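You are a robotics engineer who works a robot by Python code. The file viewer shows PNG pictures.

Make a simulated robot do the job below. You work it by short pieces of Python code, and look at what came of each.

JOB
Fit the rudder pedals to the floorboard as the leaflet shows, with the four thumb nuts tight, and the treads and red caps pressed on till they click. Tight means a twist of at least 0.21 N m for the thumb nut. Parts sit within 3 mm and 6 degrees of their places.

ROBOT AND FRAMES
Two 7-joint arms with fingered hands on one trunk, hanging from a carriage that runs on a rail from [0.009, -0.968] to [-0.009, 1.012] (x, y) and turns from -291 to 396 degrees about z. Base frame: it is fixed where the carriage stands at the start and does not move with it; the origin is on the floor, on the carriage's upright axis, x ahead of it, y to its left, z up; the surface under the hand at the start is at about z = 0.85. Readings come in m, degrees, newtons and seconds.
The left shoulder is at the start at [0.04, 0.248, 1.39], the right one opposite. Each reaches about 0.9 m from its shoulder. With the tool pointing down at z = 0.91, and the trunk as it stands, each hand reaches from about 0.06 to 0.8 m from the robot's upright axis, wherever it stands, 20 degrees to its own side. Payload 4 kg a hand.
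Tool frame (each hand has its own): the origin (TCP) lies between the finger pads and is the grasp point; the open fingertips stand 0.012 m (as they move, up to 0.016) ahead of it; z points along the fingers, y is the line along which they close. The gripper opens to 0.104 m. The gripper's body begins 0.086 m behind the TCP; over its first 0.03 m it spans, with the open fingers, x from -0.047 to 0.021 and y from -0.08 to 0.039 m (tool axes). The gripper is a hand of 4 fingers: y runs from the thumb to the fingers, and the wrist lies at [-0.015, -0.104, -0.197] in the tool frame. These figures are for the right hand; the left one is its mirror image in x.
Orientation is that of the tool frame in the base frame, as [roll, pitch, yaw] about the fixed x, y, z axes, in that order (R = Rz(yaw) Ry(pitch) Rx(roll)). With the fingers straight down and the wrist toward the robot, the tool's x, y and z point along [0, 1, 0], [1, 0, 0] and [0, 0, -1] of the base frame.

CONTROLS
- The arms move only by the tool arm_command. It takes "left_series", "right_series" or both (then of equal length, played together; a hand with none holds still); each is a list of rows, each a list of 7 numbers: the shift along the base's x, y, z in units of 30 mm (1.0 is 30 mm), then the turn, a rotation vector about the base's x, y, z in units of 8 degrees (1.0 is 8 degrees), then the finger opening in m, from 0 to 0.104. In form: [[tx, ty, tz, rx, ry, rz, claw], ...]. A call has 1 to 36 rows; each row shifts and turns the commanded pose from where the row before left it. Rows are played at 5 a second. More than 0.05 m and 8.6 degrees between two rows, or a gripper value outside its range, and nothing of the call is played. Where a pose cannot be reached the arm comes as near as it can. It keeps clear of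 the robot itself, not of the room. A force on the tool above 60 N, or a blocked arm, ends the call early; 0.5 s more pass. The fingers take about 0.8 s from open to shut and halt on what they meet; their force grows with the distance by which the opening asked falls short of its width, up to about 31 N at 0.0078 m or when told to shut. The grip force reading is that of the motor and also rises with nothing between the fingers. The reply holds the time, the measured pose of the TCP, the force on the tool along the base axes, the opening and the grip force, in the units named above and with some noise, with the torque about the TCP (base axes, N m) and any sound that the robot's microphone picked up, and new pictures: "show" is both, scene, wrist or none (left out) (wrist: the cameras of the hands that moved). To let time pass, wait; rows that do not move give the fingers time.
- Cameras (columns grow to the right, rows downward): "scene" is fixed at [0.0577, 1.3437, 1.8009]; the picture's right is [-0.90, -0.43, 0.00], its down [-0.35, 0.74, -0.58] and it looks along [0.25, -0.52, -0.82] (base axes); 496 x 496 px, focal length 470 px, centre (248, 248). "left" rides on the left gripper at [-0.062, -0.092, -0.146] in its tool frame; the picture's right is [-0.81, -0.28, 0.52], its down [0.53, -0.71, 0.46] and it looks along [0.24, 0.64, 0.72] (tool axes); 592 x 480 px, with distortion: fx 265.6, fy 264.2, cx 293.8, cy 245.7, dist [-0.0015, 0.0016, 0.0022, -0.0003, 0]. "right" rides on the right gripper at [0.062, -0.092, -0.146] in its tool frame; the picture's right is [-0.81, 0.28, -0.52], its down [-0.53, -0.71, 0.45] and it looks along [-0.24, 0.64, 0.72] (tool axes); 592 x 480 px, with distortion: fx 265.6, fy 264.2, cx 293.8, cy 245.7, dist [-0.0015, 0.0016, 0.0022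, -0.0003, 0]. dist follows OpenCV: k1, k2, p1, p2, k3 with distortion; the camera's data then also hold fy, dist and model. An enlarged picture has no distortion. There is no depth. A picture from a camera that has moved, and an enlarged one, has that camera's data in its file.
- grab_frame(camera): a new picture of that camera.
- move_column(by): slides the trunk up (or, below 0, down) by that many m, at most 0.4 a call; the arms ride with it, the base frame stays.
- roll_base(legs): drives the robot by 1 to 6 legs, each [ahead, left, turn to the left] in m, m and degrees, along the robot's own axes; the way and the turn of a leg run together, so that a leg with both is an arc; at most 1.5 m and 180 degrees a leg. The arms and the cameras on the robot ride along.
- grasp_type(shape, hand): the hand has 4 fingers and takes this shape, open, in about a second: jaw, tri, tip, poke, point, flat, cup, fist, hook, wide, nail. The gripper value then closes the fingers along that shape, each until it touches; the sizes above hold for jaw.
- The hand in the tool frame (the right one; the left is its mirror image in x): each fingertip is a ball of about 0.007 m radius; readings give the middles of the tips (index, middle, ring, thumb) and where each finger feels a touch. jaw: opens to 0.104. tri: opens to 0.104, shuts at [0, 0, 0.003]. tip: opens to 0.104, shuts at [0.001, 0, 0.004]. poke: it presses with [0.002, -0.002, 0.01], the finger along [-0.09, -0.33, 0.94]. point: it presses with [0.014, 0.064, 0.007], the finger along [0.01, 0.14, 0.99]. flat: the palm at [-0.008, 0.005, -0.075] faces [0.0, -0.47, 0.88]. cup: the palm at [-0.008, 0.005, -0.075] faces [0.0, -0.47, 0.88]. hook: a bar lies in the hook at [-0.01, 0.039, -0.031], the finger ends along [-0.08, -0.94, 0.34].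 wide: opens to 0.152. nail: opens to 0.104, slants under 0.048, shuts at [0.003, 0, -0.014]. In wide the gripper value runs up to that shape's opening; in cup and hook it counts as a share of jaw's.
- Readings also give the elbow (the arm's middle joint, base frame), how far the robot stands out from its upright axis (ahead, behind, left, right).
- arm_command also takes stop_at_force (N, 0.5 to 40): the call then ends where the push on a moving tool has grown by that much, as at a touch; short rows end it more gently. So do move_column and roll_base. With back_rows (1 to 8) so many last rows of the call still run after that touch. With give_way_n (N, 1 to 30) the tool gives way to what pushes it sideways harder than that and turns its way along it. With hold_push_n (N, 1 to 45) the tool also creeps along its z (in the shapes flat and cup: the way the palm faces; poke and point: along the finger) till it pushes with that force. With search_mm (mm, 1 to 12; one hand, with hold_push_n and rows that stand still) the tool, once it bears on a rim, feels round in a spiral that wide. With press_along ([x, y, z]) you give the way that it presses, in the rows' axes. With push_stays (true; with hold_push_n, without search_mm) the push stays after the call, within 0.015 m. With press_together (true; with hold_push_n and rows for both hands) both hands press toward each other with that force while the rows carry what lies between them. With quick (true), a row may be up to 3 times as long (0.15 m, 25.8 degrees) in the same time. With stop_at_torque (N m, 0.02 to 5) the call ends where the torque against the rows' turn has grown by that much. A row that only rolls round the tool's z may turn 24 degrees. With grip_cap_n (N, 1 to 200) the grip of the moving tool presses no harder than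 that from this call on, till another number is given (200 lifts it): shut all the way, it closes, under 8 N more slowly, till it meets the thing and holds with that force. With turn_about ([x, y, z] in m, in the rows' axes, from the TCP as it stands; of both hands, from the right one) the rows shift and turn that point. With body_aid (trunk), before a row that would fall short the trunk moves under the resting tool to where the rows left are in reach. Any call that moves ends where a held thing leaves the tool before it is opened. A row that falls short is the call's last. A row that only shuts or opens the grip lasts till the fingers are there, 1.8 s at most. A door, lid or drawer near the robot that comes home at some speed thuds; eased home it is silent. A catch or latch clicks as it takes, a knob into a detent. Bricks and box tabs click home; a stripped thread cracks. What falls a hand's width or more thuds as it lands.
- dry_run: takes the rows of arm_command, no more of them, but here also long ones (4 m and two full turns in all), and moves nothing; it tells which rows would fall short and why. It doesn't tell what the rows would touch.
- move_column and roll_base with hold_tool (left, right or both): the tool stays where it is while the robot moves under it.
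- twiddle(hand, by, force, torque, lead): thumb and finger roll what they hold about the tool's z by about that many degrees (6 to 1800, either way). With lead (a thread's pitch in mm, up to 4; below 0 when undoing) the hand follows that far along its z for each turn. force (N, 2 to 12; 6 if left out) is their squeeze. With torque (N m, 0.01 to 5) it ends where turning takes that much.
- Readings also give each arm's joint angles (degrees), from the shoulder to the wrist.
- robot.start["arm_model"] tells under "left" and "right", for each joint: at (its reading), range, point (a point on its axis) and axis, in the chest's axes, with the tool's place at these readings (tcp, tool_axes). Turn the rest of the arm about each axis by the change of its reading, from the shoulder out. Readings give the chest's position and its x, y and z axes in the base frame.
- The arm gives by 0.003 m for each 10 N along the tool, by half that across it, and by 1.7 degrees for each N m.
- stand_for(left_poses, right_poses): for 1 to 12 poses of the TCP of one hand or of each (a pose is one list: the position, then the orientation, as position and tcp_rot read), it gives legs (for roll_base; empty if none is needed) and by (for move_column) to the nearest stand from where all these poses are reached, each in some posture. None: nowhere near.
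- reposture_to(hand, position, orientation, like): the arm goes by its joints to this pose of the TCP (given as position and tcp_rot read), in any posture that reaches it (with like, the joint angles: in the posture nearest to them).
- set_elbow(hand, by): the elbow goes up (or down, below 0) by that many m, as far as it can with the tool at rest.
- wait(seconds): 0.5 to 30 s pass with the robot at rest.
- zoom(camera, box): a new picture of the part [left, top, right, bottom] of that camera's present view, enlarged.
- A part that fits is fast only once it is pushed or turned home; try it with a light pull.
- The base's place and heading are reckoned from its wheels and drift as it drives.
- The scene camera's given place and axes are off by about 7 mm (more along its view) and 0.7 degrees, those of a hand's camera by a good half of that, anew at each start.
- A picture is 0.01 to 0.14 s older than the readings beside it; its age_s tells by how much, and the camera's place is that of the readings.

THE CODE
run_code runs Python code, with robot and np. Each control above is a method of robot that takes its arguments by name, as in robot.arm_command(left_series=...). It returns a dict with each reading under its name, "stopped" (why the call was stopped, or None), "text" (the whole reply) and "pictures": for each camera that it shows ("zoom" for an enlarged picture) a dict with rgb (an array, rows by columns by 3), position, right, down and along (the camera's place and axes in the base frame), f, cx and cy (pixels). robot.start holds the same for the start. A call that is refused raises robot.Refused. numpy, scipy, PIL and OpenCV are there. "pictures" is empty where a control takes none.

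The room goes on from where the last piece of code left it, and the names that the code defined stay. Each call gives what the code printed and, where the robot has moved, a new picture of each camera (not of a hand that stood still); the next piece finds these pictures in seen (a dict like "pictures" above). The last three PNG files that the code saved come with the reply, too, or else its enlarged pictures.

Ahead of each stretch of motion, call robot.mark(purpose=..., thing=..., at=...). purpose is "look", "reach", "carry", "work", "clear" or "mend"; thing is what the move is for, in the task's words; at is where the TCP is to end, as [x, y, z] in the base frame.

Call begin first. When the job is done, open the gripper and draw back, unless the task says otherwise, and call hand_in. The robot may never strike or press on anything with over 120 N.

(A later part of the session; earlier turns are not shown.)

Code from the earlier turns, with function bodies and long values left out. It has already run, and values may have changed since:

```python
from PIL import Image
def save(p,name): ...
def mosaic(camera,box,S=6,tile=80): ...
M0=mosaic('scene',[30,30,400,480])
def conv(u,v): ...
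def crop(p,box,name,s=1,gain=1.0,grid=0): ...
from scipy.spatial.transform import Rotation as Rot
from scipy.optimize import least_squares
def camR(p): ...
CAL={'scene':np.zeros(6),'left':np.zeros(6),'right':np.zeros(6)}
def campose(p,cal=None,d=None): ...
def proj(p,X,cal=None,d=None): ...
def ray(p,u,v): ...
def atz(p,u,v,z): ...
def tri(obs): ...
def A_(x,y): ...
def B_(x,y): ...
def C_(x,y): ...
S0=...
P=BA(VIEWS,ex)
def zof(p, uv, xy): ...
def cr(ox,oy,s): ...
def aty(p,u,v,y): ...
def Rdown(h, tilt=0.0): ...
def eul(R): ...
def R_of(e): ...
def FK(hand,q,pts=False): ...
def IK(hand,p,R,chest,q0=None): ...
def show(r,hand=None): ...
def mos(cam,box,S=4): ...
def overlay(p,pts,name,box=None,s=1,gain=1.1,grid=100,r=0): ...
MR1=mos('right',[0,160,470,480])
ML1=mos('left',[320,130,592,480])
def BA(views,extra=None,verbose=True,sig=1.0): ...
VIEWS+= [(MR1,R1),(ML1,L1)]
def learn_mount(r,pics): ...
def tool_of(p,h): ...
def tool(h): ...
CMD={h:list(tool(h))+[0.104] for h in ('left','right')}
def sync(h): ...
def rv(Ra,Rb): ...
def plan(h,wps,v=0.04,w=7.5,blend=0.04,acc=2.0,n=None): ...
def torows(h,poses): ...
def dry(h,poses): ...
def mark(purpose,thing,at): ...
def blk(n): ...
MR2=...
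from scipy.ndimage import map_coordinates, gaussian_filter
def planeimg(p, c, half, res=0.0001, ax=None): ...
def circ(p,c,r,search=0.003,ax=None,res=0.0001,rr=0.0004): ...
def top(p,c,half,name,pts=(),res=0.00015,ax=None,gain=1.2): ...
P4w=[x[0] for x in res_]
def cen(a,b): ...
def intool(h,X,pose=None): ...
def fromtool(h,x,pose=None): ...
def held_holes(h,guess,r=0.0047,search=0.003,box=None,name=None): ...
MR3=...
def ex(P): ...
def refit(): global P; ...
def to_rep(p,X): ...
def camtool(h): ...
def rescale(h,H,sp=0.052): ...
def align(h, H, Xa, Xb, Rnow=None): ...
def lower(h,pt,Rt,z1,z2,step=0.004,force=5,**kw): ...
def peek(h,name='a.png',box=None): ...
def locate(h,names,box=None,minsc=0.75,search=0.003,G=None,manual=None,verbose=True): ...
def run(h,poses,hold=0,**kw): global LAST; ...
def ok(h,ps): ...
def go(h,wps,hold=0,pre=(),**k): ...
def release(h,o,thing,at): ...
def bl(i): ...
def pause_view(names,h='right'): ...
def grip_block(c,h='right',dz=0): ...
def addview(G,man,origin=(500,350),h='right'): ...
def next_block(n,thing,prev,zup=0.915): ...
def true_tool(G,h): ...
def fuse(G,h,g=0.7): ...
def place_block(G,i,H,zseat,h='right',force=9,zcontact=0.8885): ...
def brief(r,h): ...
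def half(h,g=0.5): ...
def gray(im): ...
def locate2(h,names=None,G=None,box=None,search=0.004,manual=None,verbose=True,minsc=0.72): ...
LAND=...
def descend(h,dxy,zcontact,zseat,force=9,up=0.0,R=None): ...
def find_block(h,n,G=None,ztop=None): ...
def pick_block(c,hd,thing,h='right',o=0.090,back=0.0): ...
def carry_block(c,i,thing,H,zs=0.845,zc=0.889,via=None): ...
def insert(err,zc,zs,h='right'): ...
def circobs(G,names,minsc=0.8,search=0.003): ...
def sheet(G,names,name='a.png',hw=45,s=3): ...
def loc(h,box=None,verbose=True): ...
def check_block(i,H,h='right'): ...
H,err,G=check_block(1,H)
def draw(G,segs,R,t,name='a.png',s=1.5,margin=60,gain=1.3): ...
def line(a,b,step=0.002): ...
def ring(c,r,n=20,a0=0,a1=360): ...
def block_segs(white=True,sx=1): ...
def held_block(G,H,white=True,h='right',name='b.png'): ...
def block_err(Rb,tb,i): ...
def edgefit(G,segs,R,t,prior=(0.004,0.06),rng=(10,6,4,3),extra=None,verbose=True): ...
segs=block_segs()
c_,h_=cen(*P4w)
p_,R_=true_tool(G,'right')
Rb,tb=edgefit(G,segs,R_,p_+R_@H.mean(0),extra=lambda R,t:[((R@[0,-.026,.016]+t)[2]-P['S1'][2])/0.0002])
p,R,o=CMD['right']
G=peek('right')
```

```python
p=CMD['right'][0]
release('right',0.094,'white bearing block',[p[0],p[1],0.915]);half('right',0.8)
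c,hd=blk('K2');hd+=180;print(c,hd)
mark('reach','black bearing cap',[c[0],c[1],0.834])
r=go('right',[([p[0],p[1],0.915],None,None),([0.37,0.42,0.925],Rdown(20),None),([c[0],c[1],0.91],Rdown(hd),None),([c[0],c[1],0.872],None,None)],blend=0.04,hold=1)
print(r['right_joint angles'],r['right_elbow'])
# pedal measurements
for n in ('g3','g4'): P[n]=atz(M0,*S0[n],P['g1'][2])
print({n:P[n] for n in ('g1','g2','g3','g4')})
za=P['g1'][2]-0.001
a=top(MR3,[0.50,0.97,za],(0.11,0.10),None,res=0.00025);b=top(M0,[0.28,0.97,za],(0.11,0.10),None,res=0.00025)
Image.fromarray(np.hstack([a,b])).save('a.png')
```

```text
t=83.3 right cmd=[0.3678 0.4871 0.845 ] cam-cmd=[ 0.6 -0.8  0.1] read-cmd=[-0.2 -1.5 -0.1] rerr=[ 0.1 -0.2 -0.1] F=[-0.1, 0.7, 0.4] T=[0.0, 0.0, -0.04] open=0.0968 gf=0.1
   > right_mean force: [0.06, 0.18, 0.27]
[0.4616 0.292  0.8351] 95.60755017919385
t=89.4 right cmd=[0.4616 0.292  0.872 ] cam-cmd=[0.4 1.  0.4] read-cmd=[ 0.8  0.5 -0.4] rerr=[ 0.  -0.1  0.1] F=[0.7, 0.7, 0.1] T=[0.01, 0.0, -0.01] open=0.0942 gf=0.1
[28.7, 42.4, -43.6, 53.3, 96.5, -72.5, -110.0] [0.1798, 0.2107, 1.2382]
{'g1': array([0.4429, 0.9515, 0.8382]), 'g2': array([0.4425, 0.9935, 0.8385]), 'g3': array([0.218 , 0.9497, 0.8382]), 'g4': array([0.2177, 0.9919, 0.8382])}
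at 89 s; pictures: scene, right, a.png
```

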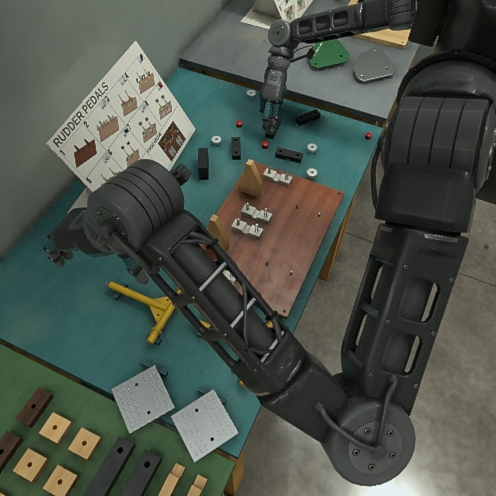

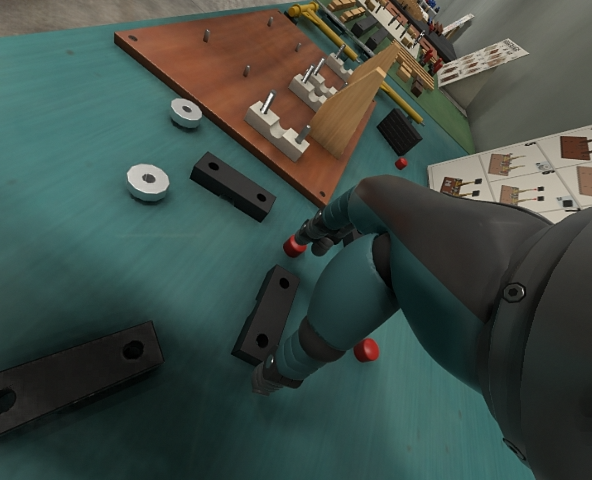

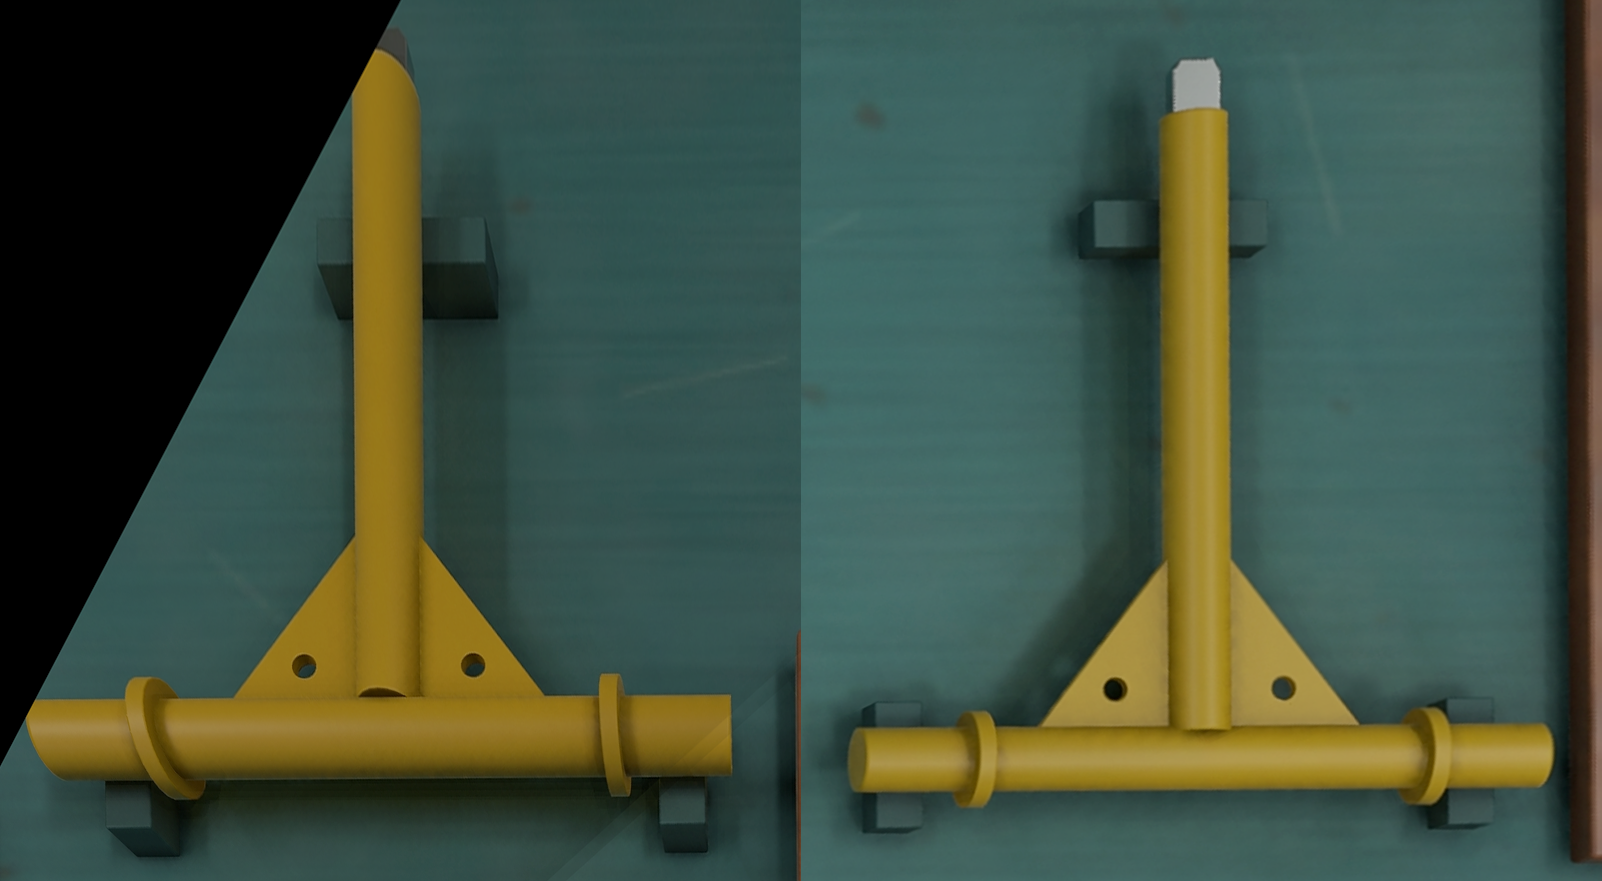

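```python
def pedal_pose(ga,gb):
    # ga: hole at -y, gb: hole at +y; returns axle centre, R (x along stem, y along axle, z up)
    y=gb-ga;y[2]=0;y/=np.linalg.norm(y);x=np.cross(y,[0,0,1.]);R=np.array([x,y,[0,0,1.]]).T
    return (ga+gb)/2-R@[0.0175,0,0.0012],R
ax,Rp=pedal_pose(P['g3'].copy(),P['g4'].copy());print(ax,Rp[:,0])
hp=np.degrees(np.arctan2(Rp[1,0],Rp[0,0]))
gp=ax+Rp@[0.080,0,0.003];print(gp)
sync('left')
mark('reach','rudder pedal',gp)
ps=plan('left',[([gp[0]+0.02,gp[1]+0.02,0.97],Rdown(hp-90),0.06),([gp[0],gp[1],0.875],None,0.05)],blend=0.06)
if ok('left',ps):
    r=run('left',ps,hold=1);print(r['left_joint angles'],r['left_fingertips'])
    GL=mos('left',[122,60,592,480]);overlay(GL,{n:P[n] for n in P},'a.png',s=0.8)
```

```text
[0.2003 0.9706 0.837 ] [ 1.      0.0074 -0.    ]
[0.2803 0.9712 0.84  ]
t=93.1 left cmd=[0.2803 0.9712 0.875 ] cam-cmd=[ 2.8 -2.5  0.9] read-cmd=[ 2.4 -1.5  1.3] rerr=[-0.3 -0.2 -0.1] F=[-0.5, 0.0, -0.4] T=[-0.04, 0.01, 0.0] open=0.0502 gf=0.1
[-21.1, 37.4, -4.1, 98.6, 73.4, -71.4, -93.5] [[-0.0058, 0.0316, 0.0039], [0.0109, 0.0329, 0.003], [0.0274, 0.0329, -0.0001], [0.0002, -0.0329, 0.0031]]
at 93 s; pictures: scene, left, a.png
```

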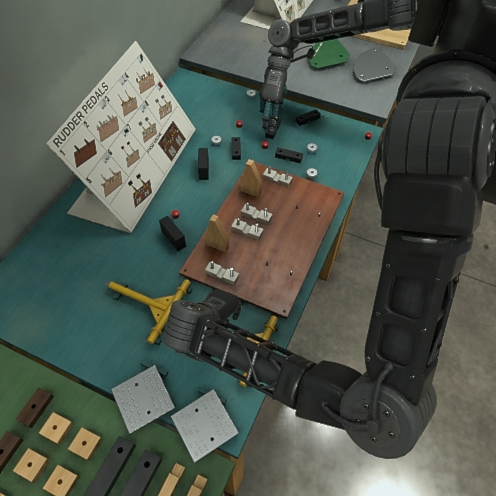

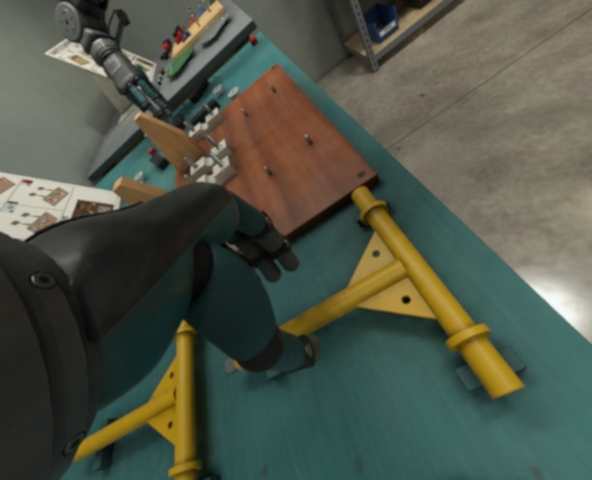

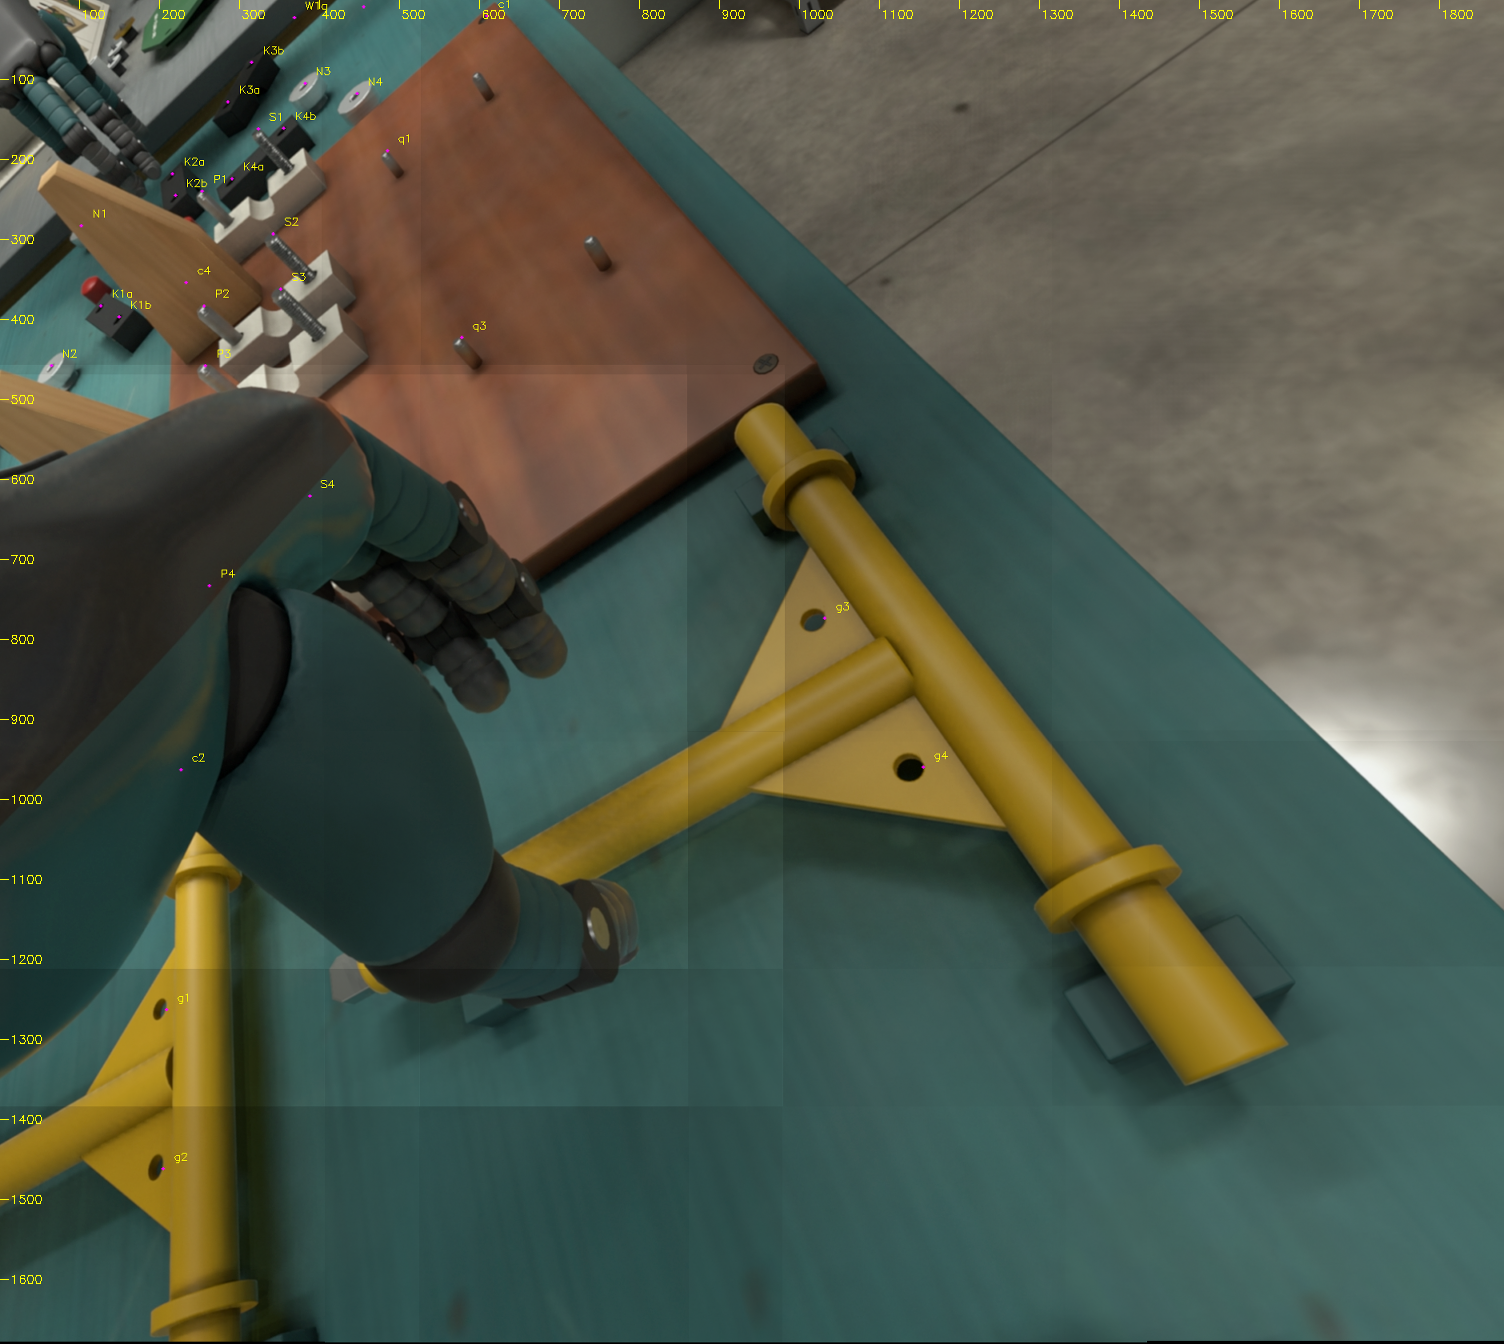

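```python
o={n:((u+.5)/.8-.5,(v+.5)/.8-.5) for n,(u,v) in dict(g3=(813,620),g4=(908.5,769),g1=(160,1009),g2=(155.5,1167),c3=(766,363),q3=(459,341),q4=(591,240),q1=(386,153),q2=(478,75),N4=(355,96),N3=(305,86)).items()}
for n in ('g1','g2','g3','g4'):
    q=circ(GL,atz(GL,*o[n],0.8383),0.003,0.001,rr=0.0003);print(n,q,proj(GL,q[0])-o[n]);o[n]=tuple(proj(GL,q[0]))
GL['ps']=0.001;GL['sig']=1.2;VIEWS.append((GL,o))
_ex2=ex
def ex(P):
    r=_ex2(P)
    for grp in (['g1','g2','g3','g4'],['q1','q2','q3','q4'],['c2','c3']):
        z=np.array([P[n][2] for n in grp if n in P]);r+=list((z-z.mean())/0.0003)
    return r
refit()
for c_ in CAL: print(c_,CAL[c_])
for n in ['g1','g2','g3','g4','q1','q2','q3','q4','c1','c2','c3','c4']+['P%d'%i for i in (1,2,3,4)]+['S%d'%i for i in (1,2,3,4)]: print(n,P[n])
ax,Rp=pedal_pose(P['g3'].copy(),P['g4'].copy());hp=np.degrees(np.arctan2(Rp[1,0],Rp[0,0]));gp=ax+Rp@[0.080,0,0.003];print(gp,hp)
fuse(GL,'left',0.6)
r=go('left',[([gp[0],gp[1],0.862],Rdown(hp-90),0.045),(gp,None,None)],v=0.015,blend=0.01)
if abs(r['left_force'][2])<3:
    p,R,_=CMD['left'];r=run('left',[(p,R,0.0)],grip_cap_n=200);print(r['left_fingertips'])
    GP=mos('left',[240,130,592,480]);crop(GP,[0,0,1408,1400],'a.png',0.7)
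```

```text
g1 (array([0.4459, 0.9502, 0.8383]), 0.0029, 0.89) [-0.8318 -0.3431]
g2 (array([0.4458, 0.9922, 0.8383]), 0.0029, 0.92) [-0.6212 -0.1959]
g3 (array([0.2206, 0.9485, 0.8383]), 0.003, 0.94) [-0.9481 -0.4921]
g4 (array([0.2203, 0.9906, 0.8383]), 0.003, 0.95) [-0.7469 -2.3211]
drift [-0.0009 -0.0004 -0.001 ]
0 scene rms 0.33 {} [ 0.  0.  0.  0.  0. -0.]
1 left rms 0.31 {} [ 0.2 -0.3  0.2 -0.2  0.1 -0.5]
2 right rms 0.20 {} [-0.4  0.3 -0.2 -0.2  0.6  0.3]
3 right rms 0.30 {} [-0.8  0.2  0.2  0.2  0.2  1.3]
4 left rms 0.27 {} [ 0.   0.2 -0.2  0.3  0.  -0. ]
5 right rms 0.22 {} [-0.1  0.3  0.6 -0.2  0.3 -0.7]
6 right rms 0.33 {} [ 0.2 -0.9  0.1 -0.3 -0.3 -1.4]
7 right rms 0.61 {} [ 0.5 -0.6 -0.6  0.5 -1.2  0.3]
8 right rms 0.31 {} [ 0.2  0.7  0.2 -0.1 -0.3 -0.8]
9 right rms 0.46 {} [ 0.2 -0.  -0.3  0.5  0.6  1.4]
10 left rms 0.51 {} [-0.2  0.1 -0.1 -0.5  0.3  0.6]
scene [-0.0028 -0.0014 -0.0032 -0.0094  0.0067 -0.0033]
left [ 0.0019 -0.0023 -0.      0.0025 -0.0012 -0.0035]
right [-0.      0.0021 -0.0006  0.0025 -0.0041 -0.0008]
g1 [0.4439 0.9503 0.8386]
g2 [0.4435 0.9924 0.8387]
g3 [0.2191 0.9486 0.8387]
g4 [0.2188 0.9907 0.8387]
q1 [0.2782 0.5576 0.8427]
q2 [0.2141 0.5574 0.8425]
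q3 [0.2769 0.758  0.8426]
q4 [0.2129 0.7577 0.8425]
c1 [0.192  0.4591 0.8291]
c2 [0.4507 0.8572 0.8291]
c3 [0.1895 0.8554 0.8292]
c4 [0.4532 0.4607 0.8291]
P1 [0.3907 0.4864 0.8699]
P2 [0.3897 0.6305 0.87  ]
P3 [0.3894 0.6865 0.8699]
P4 [0.3885 0.8309 0.8699]
S1 [0.3387 0.486  0.874 ]
S2 [0.3377 0.6301 0.874 ]
S3 [0.3374 0.6864 0.8742]
S4 [0.3366 0.8305 0.8741]
[0.2814 0.9701 0.8405] 0.42387189082535326
true-cmd [ 2.6 -2.4  0.8] [-0.3  -0.17 -0.1 ] read-cmd [ 2.4 -1.5  1.3]
t=94.4 left cmd=[0.2814 0.9701 0.8405] cam-cmd=[ 0.8 -1.4  0.4] read-cmd=[ 1.  -0.7  0. ] rerr=[ 0.1  0.  -0.1] F=[0.7, 0.0, -0.8] T=[0.0, -0.03, 0.01] open=0.0454 gf=0.1
t=96.3 left cmd=[0.2814 0.9701 0.8405] cam-cmd=[ 0.7 -1.5  0.6] read-cmd=[ 0.8 -0.9  0.3] rerr=[ 0.1  0.  -0.2] F=[-0.2, -0.6, -1.3] T=[-0.01, 0.0, -0.02] open=0.0118 gf=22.3
   > left_mean force: [0.07, -0.2, 0.45]
   > left_touch: [[-0.0057, 0.0056, 0.0031], -, -, [-0.0005, -0.0098, 0.0021]]
[[-0.0062, 0.0118, 0.0035], [0.0114, 0.0129, 0.0042], [0.0269, 0.0116, 0.0001], [0.0, -0.0186, 0.003]]
at 96 s; pictures: scene, left, a.png
```

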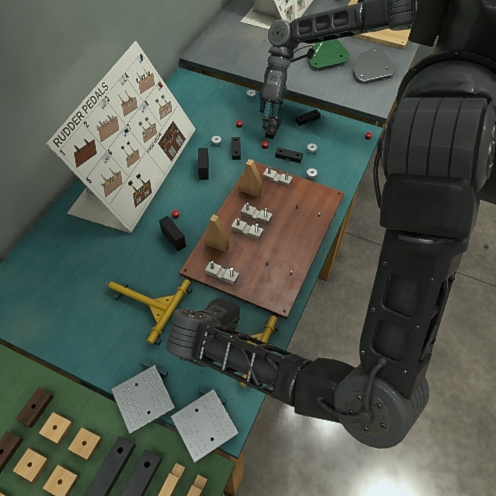

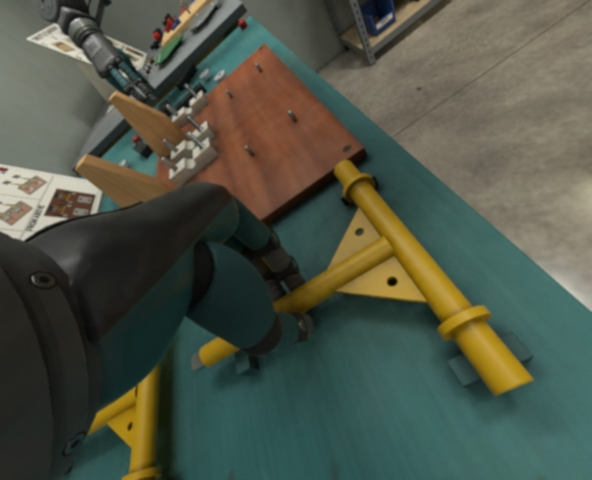

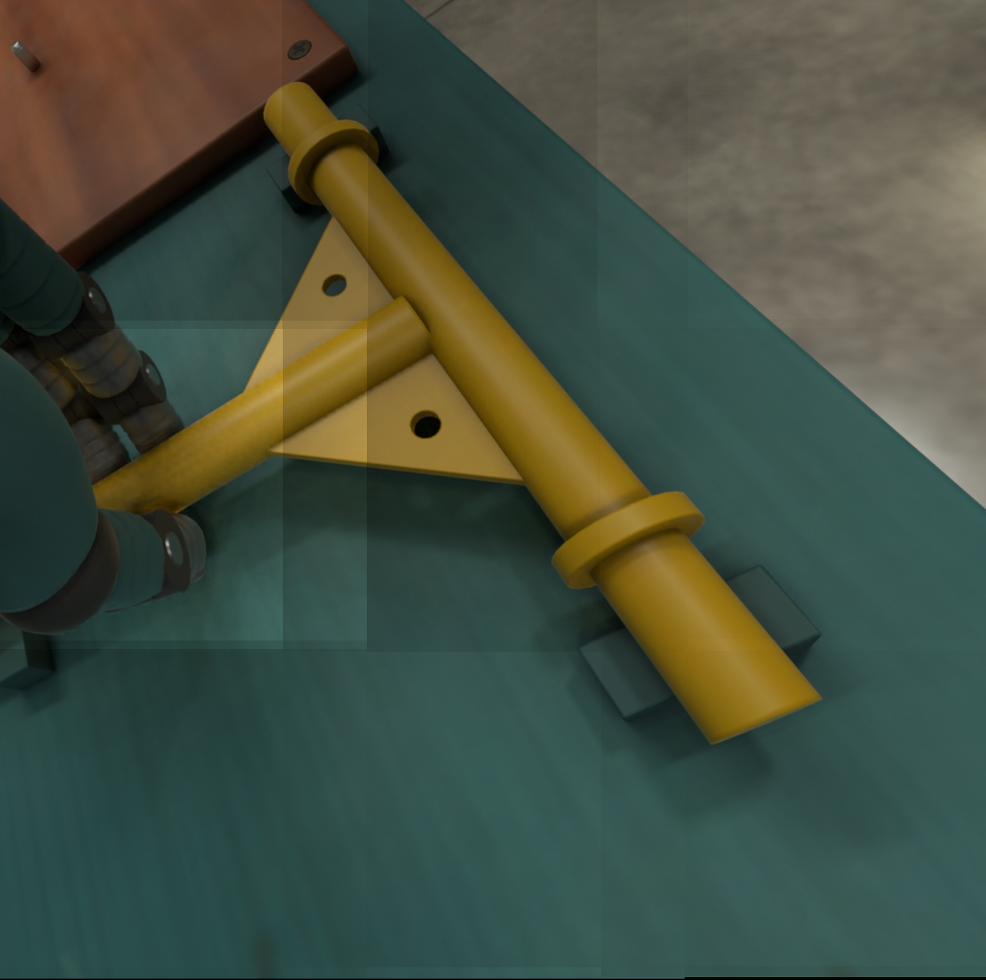

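```python
def cyl_sil(a,b,r,cam):
    a,b=np.array(a,float),np.array(b,float);d=(b-a)/np.linalg.norm(b-a);v=cam-a;v-=d*(v@d);L=np.linalg.norm(v);u=v/L;w=np.cross(d,u)
    c_=r/L;s_=np.sqrt(1-c_*c_)
    return [line(a+r*(c_*u+k*s_*w),b+r*(c_*u+k*s_*w),0.003) for k in (1,-1)]
def yring(y,r,a0,a1,n=14):
    a=np.radians(np.linspace(a0,a1,n+1));return np.stack([r*np.cos(a),y+0*a,r*np.sin(a)],1)
def pedal_segs(G,R,t,stem=(0.052,0.066),ends=True):
    cam=(campose(G)[1]-t)@R;sg=np.sign(cam[2]);z=0.0015*sg;S=[]
    for k in (1,-1):
        S+=[ring([0.0175,0.021*k,z],0.003,14),line([0.013,k*0.0362,z],[0.047,k*0.0102,z],0.002)]
        if ends: S+=cyl_sil([0,k*0.066,0],[0,k*0.082,0],0.008,cam)
    S+=cyl_sil([0,-0.046,0],[0,0.046,0],0.008,cam)
    if stem: S+=cyl_sil([stem[0],0,0],[stem[1],0,0],0.008,cam)
    a=np.degrees(np.arctan2(cam[2],cam[0]))
    for y in (0.054,0.058,-0.054,-0.058): S.append(yring(y,0.012,a-70,a+70))
    return S
def fit_pedal(G,R,t,name='a.png',rng=(16,10,6,4,3),prior=(0.004,0.08),s=0.9,**k):
    for it in range(2):
        segs=pedal_segs(G,R,t,**k);R,t=edgefit(G,segs,R,t,prior=prior,rng=rng if it==0 else (4,3),verbose=it==1)
    draw(G,segs,R,t,name,s);return R,t
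Rp1,tp1=fit_pedal(GL,Rp,ax,'b.png');print(tp1-ax,np.degrees(rv(Rp,Rp1)))
Rp2,tp2=fit_pedal(GP,Rp,ax);pose=tool_of(GP,'left');PIH=(pose[1].T@Rp2,intool('left',tp2,pose));print(PIH[1],np.degrees(rv(Rp,Rp2)))
A1=(bl(1)[0]+bl(2)[0])/2;A1[2]=0.845
mark('carry','rudder pedal',[A1[0]+0.027,A1[1],0.921])
p,R,_=CMD['left'];r=go('left',[(p+[0.004,0,0.045],None,None)],v=0.015,hold=1)
GP=mos('left',[240,130,592,480]);pose=tool_of(GP,'left')
Rp2,tp2=fit_pedal(GP,pose[1]@PIH[0],fromtool('left',PIH[1],pose));print(intool('left',tp2,pose),np.degrees(rv(Rp,Rp2)))
```

```text
edgefit inl 0.96 med 0.15
[ 0.0001 -0.0011 -0.0028] [-1.8656 -0.9005  0.1853]
edgefit inl 0.93 med 0.43
[-0.0807  0.      0.0052] [-1.4405 -0.8204  0.5886]
t=97.9 left cmd=[0.2854 0.9701 0.8855] cam-cmd=[-0.   0.9 -0.6] read-cmd=[-0.4  1.3  0.1] rerr=[ 0.2 -0.1 -0.2] F=[-0.6, -0.3, -2.6] T=[0.01, -0.09, 0.0] open=0.0069 gf=31.3
   > left_touch: [[-0.0082, 0.0072, 0.0031], [0.0097, 0.005, 0.0011], [0.0269, 0.003, -0.0018], [-0.0027, -0.008, 0.0019]]
edgefit inl 0.39 med 1.04
[-0.0799 -0.0002  0.0052] [ 0.0092 -4.9766  0.817 ]
at 98 s; pictures: scene, left, b.png, a.png
```

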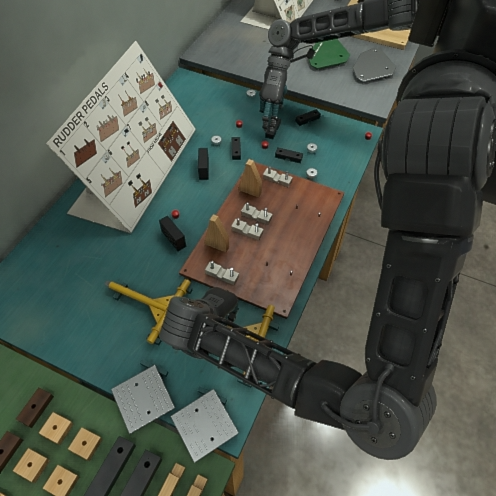

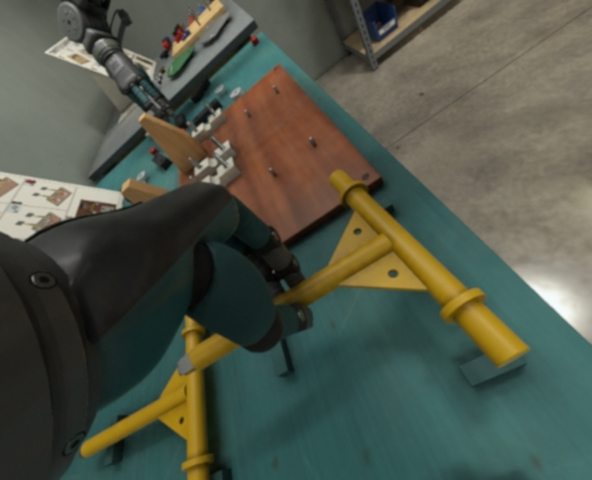

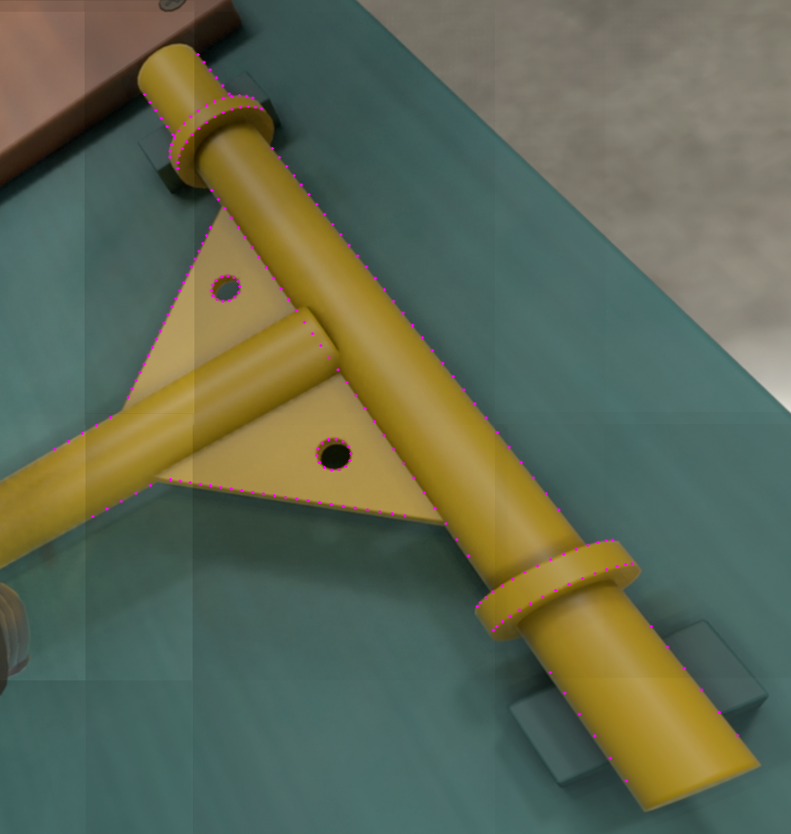

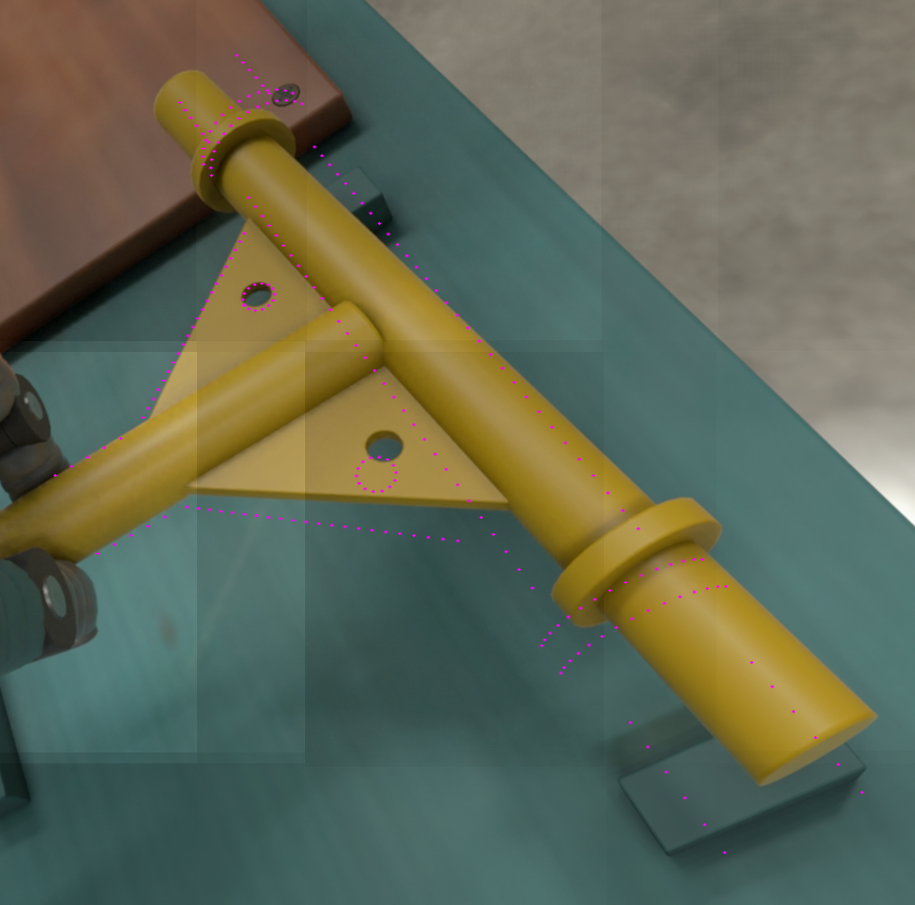

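```python
PD=dict(ra=0.008,rc=0.012,y1=0.054,y2=0.058,zg=0.002,sh=0.0175,g0=0.0362,g1=0.0102,rs=0.008)
def pedal_segs(G,R,t,stem=(0.052,0.066),ends=True,D=None):
    D=D or PD;cam=(campose(G)[1]-t)@R;sg=np.sign(cam[2]);z=D['zg']*sg;S=[]
    for k in (1,-1):
        S+=[ring([D['sh'],0.021*k,z],0.003,14)]
        n_=np.array([0.026,k*0.034,0]);zz=-z if (cam-[0.03,k*0.023,0])@n_>0 else z
        S+=[np.linspace([0.016,k*(D['g0']-.0023),zz],[0.044,k*(D['g1']+.0023),zz],16)]
        if ends: S+=cyl_sil([0,k*0.069,0],[0,k*0.082,0],D['ra'],cam)
    S+=cyl_sil([0,-0.044,0],[0,-0.012,0],D['ra'],cam)+cyl_sil([0,0.012,0],[0,0.044,0],D['ra'],cam)
    if stem: S+=cyl_sil([stem[0],0,0],[stem[1],0,0],D['rs'],cam)
    a=np.degrees(np.arctan2(cam[2],cam[0]))
    for y in (D['y1'],D['y2'],-D['y1'],-D['y2']): S.append(yring(y,D['rc'],a-70,a+70))
    return S
def targets(G,segs,R,t,k=4):
    if 'lg' not in G: G['lg']=gaussian_filter(np.log(G['rgb'].astype(np.float32)+10),(1.0,1.0,0))
    g=G['lg'];Pm=np.vstack([(s[1:]+s[:-1])/2 for s in segs]);Tm=np.vstack([s[1:]-s[:-1] for s in segs])
    uv=proj(G,Pm@R.T+t);tn=proj(G,(Pm+Tm*.01)@R.T+t)-uv;tn/=np.linalg.norm(tn,axis=1)[:,None];nr=tn[:,::-1]*[1,-1]
    s=np.arange(-k-.5,k+.51,.5);pr=0
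    for a in (-2,0,2):
        q=uv[:,None]+s[None,:,None]*nr[:,None]+a*tn[:,None]
        pr=pr+np.stack([map_coordinates(g[...,c],[q[...,1],q[...,0]],order=1,mode='nearest') for c in range(3)],-1)
    gr=np.linalg.norm(pr[:,2:]-pr[:,:-2],axis=-1)/3;ss=s[1:-1];j=(gr*np.exp(-(ss/k)**2*.7)).argmax(1);mg=gr[np.arange(len(j)),j]
    return uv+ss[j][:,None]*nr,nr,np.clip(mg/0.03,0,1)*(j>0)*(j<len(ss)-1)
mids=lambda segs:np.vstack([(s[1:]+s[:-1])/2 for s in segs])
axF,RpF=pedal_pose(P['g1'].copy(),P['g2'].copy())
data=[(GL,0),(M0,0),(M0,1),(MR3,1),(MR1,1),(ML1,1)]
keys=list(PD);x=np.r_[[PD[k] for k in keys],np.zeros(7)]
def mk(x,j):
    D=dict(zip(keys,x));o=x[len(keys):];a,R=[(ax,Rp),(axF,RpF)][j]
    return D,Rot.from_rotvec([0,0,o[3*j+2]]).as_matrix()@R,a+[o[3*j],o[3*j+1],o[6]]
for k in (6,4,3):
    T=[]
    for G_,j in data:
        D,R,t=mk(x,j);T.append(targets(G_,pedal_segs(G_,R,t,D=D),R,t,k if G_ in (GL,MR3) else 3) if False else targets(G_,pedal_segs(G_,R,t,D=D),R,t,k if (G_ is GL or G_ is MR3) else 3))
    def f(x):
        r=[]
        for (G_,j),(tg,nr,w) in zip(data,T):
            D,R,t=mk(x,j);r.append(w*((proj(G_,mids(pedal_segs(G_,R,t,D=D))@R.T+t)-tg)*nr).sum(1))
        return np.concatenate(r)
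    x=least_squares(f,x,x_scale=0.001,loss='cauchy').x
print({k:round(v*1000,2) for k,v in zip(keys,x)},x[len(keys):]*1000,np.median(np.abs(f(x))))
PD=dict(zip(keys,x));_,Rp,ax=mk(x,0);_,RpF,axF=mk(x,1);print(ax,axF)
```

```text
{'ra': np.float64(7.99), 'rc': np.float64(12.09), 'y1': np.float64(54.04), 'y2': np.float64(58.22), 'zg': np.float64(1.6), 'sh': np.float64(17.0), 'g0': np.float64(35.94), 'g1': np.float64(9.9), 'rs': np.float64(7.98)} [ 0.4009  0.0496 -0.9819  0.6084  0.0459 -2.6773 -0.3286] 0.45062862455450625
[0.2018 0.9696 0.8371] [0.4268 0.9713 0.8371]
at 98 s; pictures: none, as the robot has not moved
```

```python
def edgefit(G,segs,R,t,prior=(0.004,0.06),rng=(10,6,4,3),extra=None,verbose=True):
    Pm=mids(segs);R0,t0=R.copy(),np.array(t,float);x=np.zeros(6)
    pose=lambda x:(Rot.from_rotvec(x[3:]).as_matrix()@R0,t0+x[:3])
    Rc,tc=campose(G)
    def pj(X):
        q=(X-tc)@Rc;return q[:,:2]/q[:,2:]*G['f']+[G['cx'],G['cy']]
    for k in rng:
        R,t=pose(x);tg,nr,w=targets(G,segs,R,t,k);fs=max(0.8,k/5)
        def f(x):
            R,t=pose(x);e=w*((pj(Pm@R.T+t)-tg)*nr).sum(1)
            e=np.sign(e)*fs*np.sqrt(np.log1p((e/fs)**2))*0.4
            return np.concatenate([e,x[:3]/prior[0],x[3:]/prior[1],extra(R,t) if extra else []])
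        x=least_squares(f,x,x_scale=[.001]*3+[.02]*3,max_nfev=15).x
    R,t=pose(x);e=np.abs(((pj(Pm@R.T+t)-tg)*nr).sum(1));G['inl']=((e<1.2)&(w>0.3)).mean()
    if verbose: print('edgefit inl %.2f med %.2f'%(G['inl'],np.median(e)))
    return R,t
def multi_pedal(G,R,t,n=14,name='a.png',sd=0.07):
    rs=np.random.RandomState(0);best=None;piv=t+R@[0.08,0,0]
    for i in range(n):
        dR=Rot.from_rotvec(R@(rs.randn(3)*sd*[1.5,1,1]*(i>0))).as_matrix();R1=dR@R;t1=piv+dR@(t-piv)
        for rng in ((40,24,14),(8,4,3)):
            R1,t1=edgefit(G,pedal_segs(G,R1,t1),R1,t1,prior=(0.01,0.15),rng=rng,verbose=False)
        if best is None or G['inl']>best[0]: best=(G['inl'],R1,t1)
        if best[0]>0.85: break
    print('best',best[0],i);draw(G,pedal_segs(G,*best[1:]),*best[1:],name,0.8);return best[1:]
Rp2,tp2=multi_pedal(GP,pose[1]@PIH[0],fromtool('left',PIH[1],pose));print(intool('left',tp2,pose),np.degrees(rv(Rp,Rp2)),intool('left',tp2+Rp2@[.08,0,0],pose))
```

```text
best 0.8707865168539326 3
[-0.0807  0.0086  0.0149] [ 1.2789 -9.4918  5.8843] [-0.0023  0.0003  0.0018]
at 98 s; pictures: a.png
```

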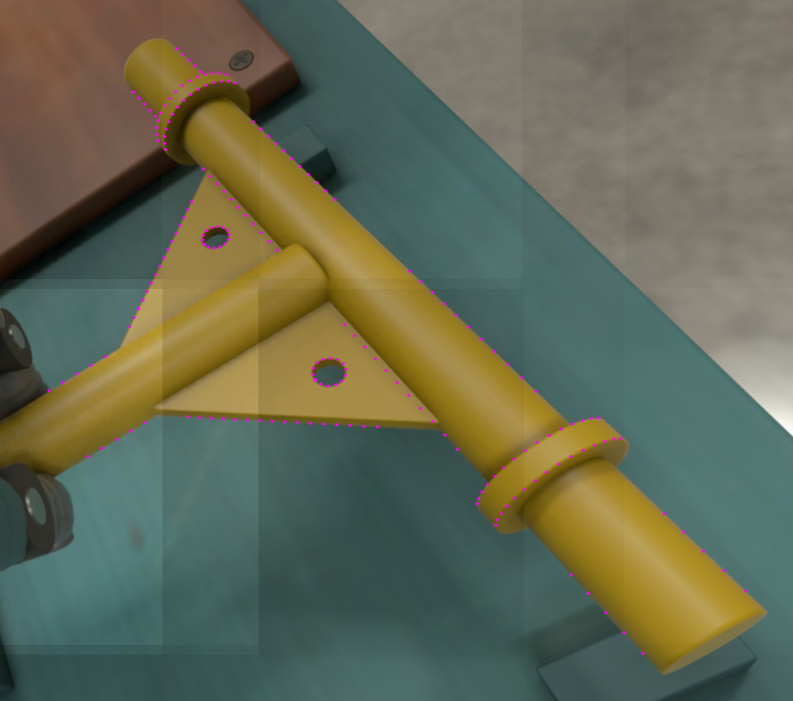

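```python
PIH=(pose[1].T@Rp2,intool('left',tp2,pose))
BY=np.degrees(np.arctan2(-(P['S4'][0]-P['S1'][0]),P['S4'][1]-P['S1'][1]));print(BY)
def ped_R(el): return Rot.from_euler('z',BY,degrees=True).as_matrix()@Rot.from_euler('y',-el,degrees=True).as_matrix()
def ped_tool(a,el):
    R=ped_R(el)@PIH[0].T;return np.array(a)-R@PIH[1],R,None
A1=(bl(1)[0]+bl(2)[0])/2;A1[2]=0.845;print(A1)
mark('carry','rudder pedal',ped_tool(A1,70)[0])
half('left',0.5)
ps=plan('left',[ped_tool([0.215,0.90,0.90],25),ped_tool([0.27,0.68,0.908],60),ped_tool([0.305,A1[1],0.905],70),ped_tool([A1[0],A1[1],0.902],70),ped_tool([A1[0],A1[1],0.875],70)],v=0.035,w=6,blend=0.03,acc=3)
print(len(ps))
if ok('left',ps):
    r=run('left',ps,hold=1);print(r['left_joint angles'],r['left_elbow'])
    GP=mos('left',[200,60,592,480]);pose=tool_of(GP,'left')
    Rp2,tp2=multi_pedal(GP,pose[1]@PIH[0],fromtool('left',PIH[1],pose),sd=0.04,name='b.png');print(tp2,np.degrees(rv(ped_R(70),Rp2)))
    overlay(GP,{n:P[n] for n in LAND if n in P},'a.png',s=0.8)
```

```text
0.355229168435277
[0.3642 0.5582 0.845 ]
18
t=100.7 left cmd=[0.3087 0.6978 0.9761] cam-cmd=[2.3 0.3 0.3] read-cmd=[ 1.5  0.6 -0.5] rerr=[-0.3  0.6  0.4] F=[0.5, 0.3, -0.1] T=[0.0, -0.01, 0.02] open=0.0002 gf=31.0
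   > stopped in row 12 (left hand): the held thing left the tool; the commanded pose is now the measured one
[-34.0, 13.7, -26.3, 124.0, 21.0, -37.9, -95.6] [-0.1229, 0.9736, 1.1708]
best 0.43820224719101125 13
[0.2812 0.6847 0.8935] [-23.6685  -0.7583 -14.7205]
at 101 s; pictures: scene, left, b.png, a.png
```

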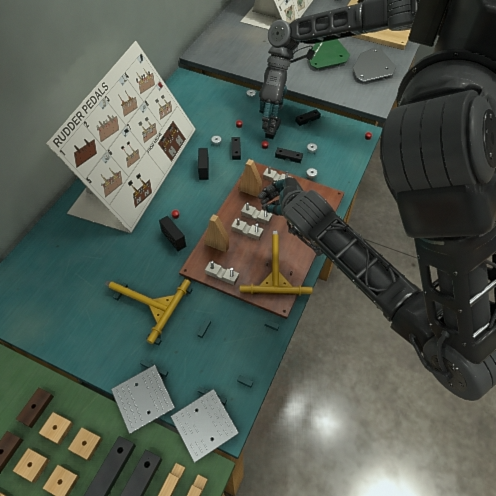

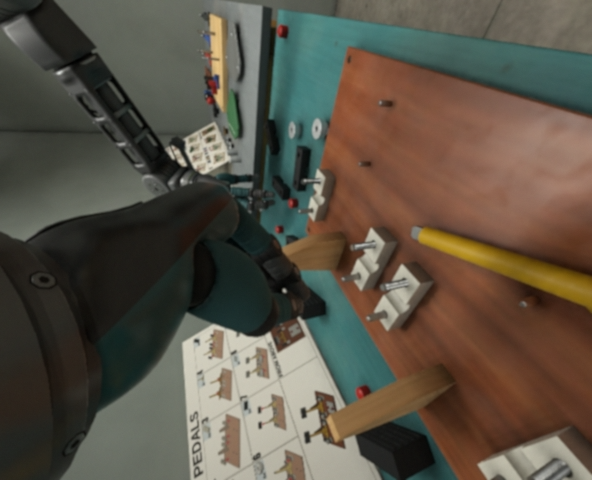

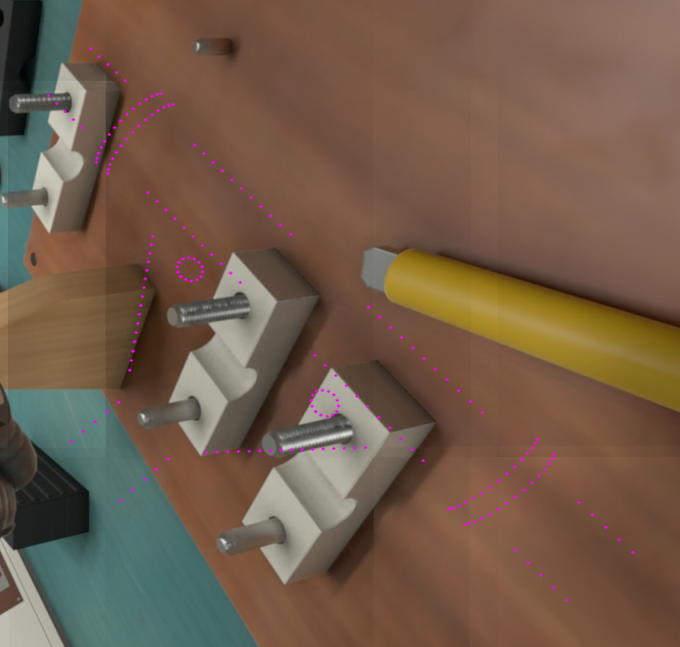

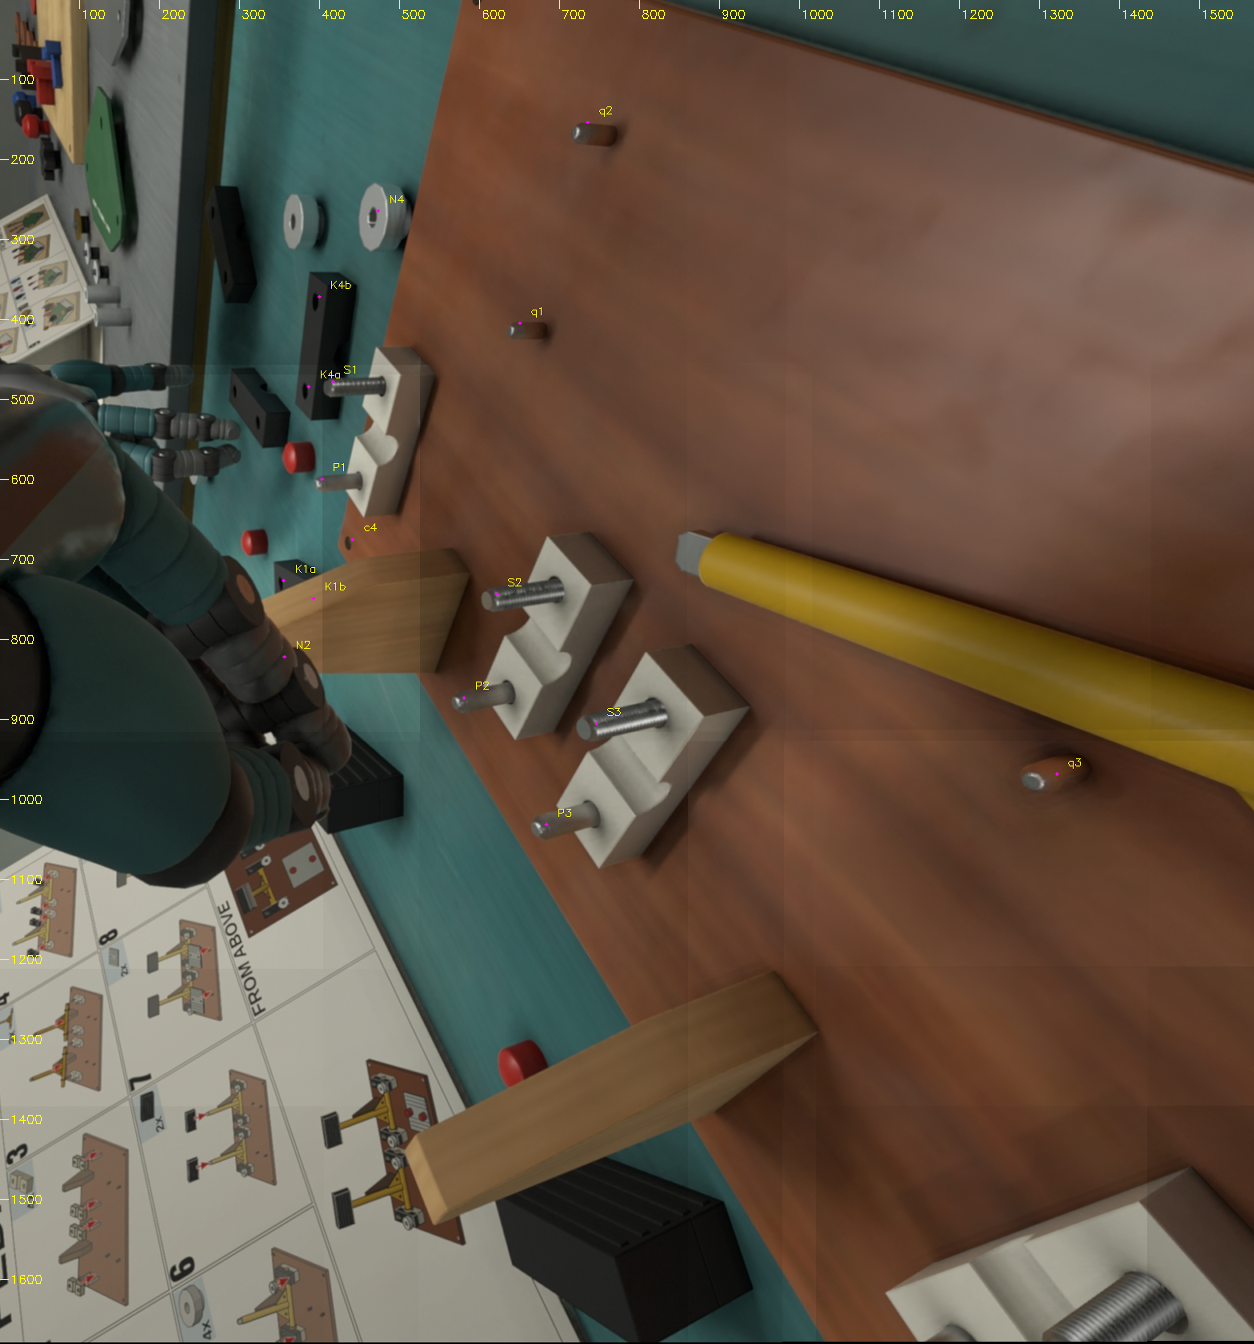

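```python
M1=mosaic('scene',[160,150,340,340]);M1['cam']='scene'
overlay(M1,{n:P[n] for n in P if n[0] in 'PSqcKN'},'a.png',s=1.2,gain=1.3)
```

```text
at 101 s; pictures: a.png
```

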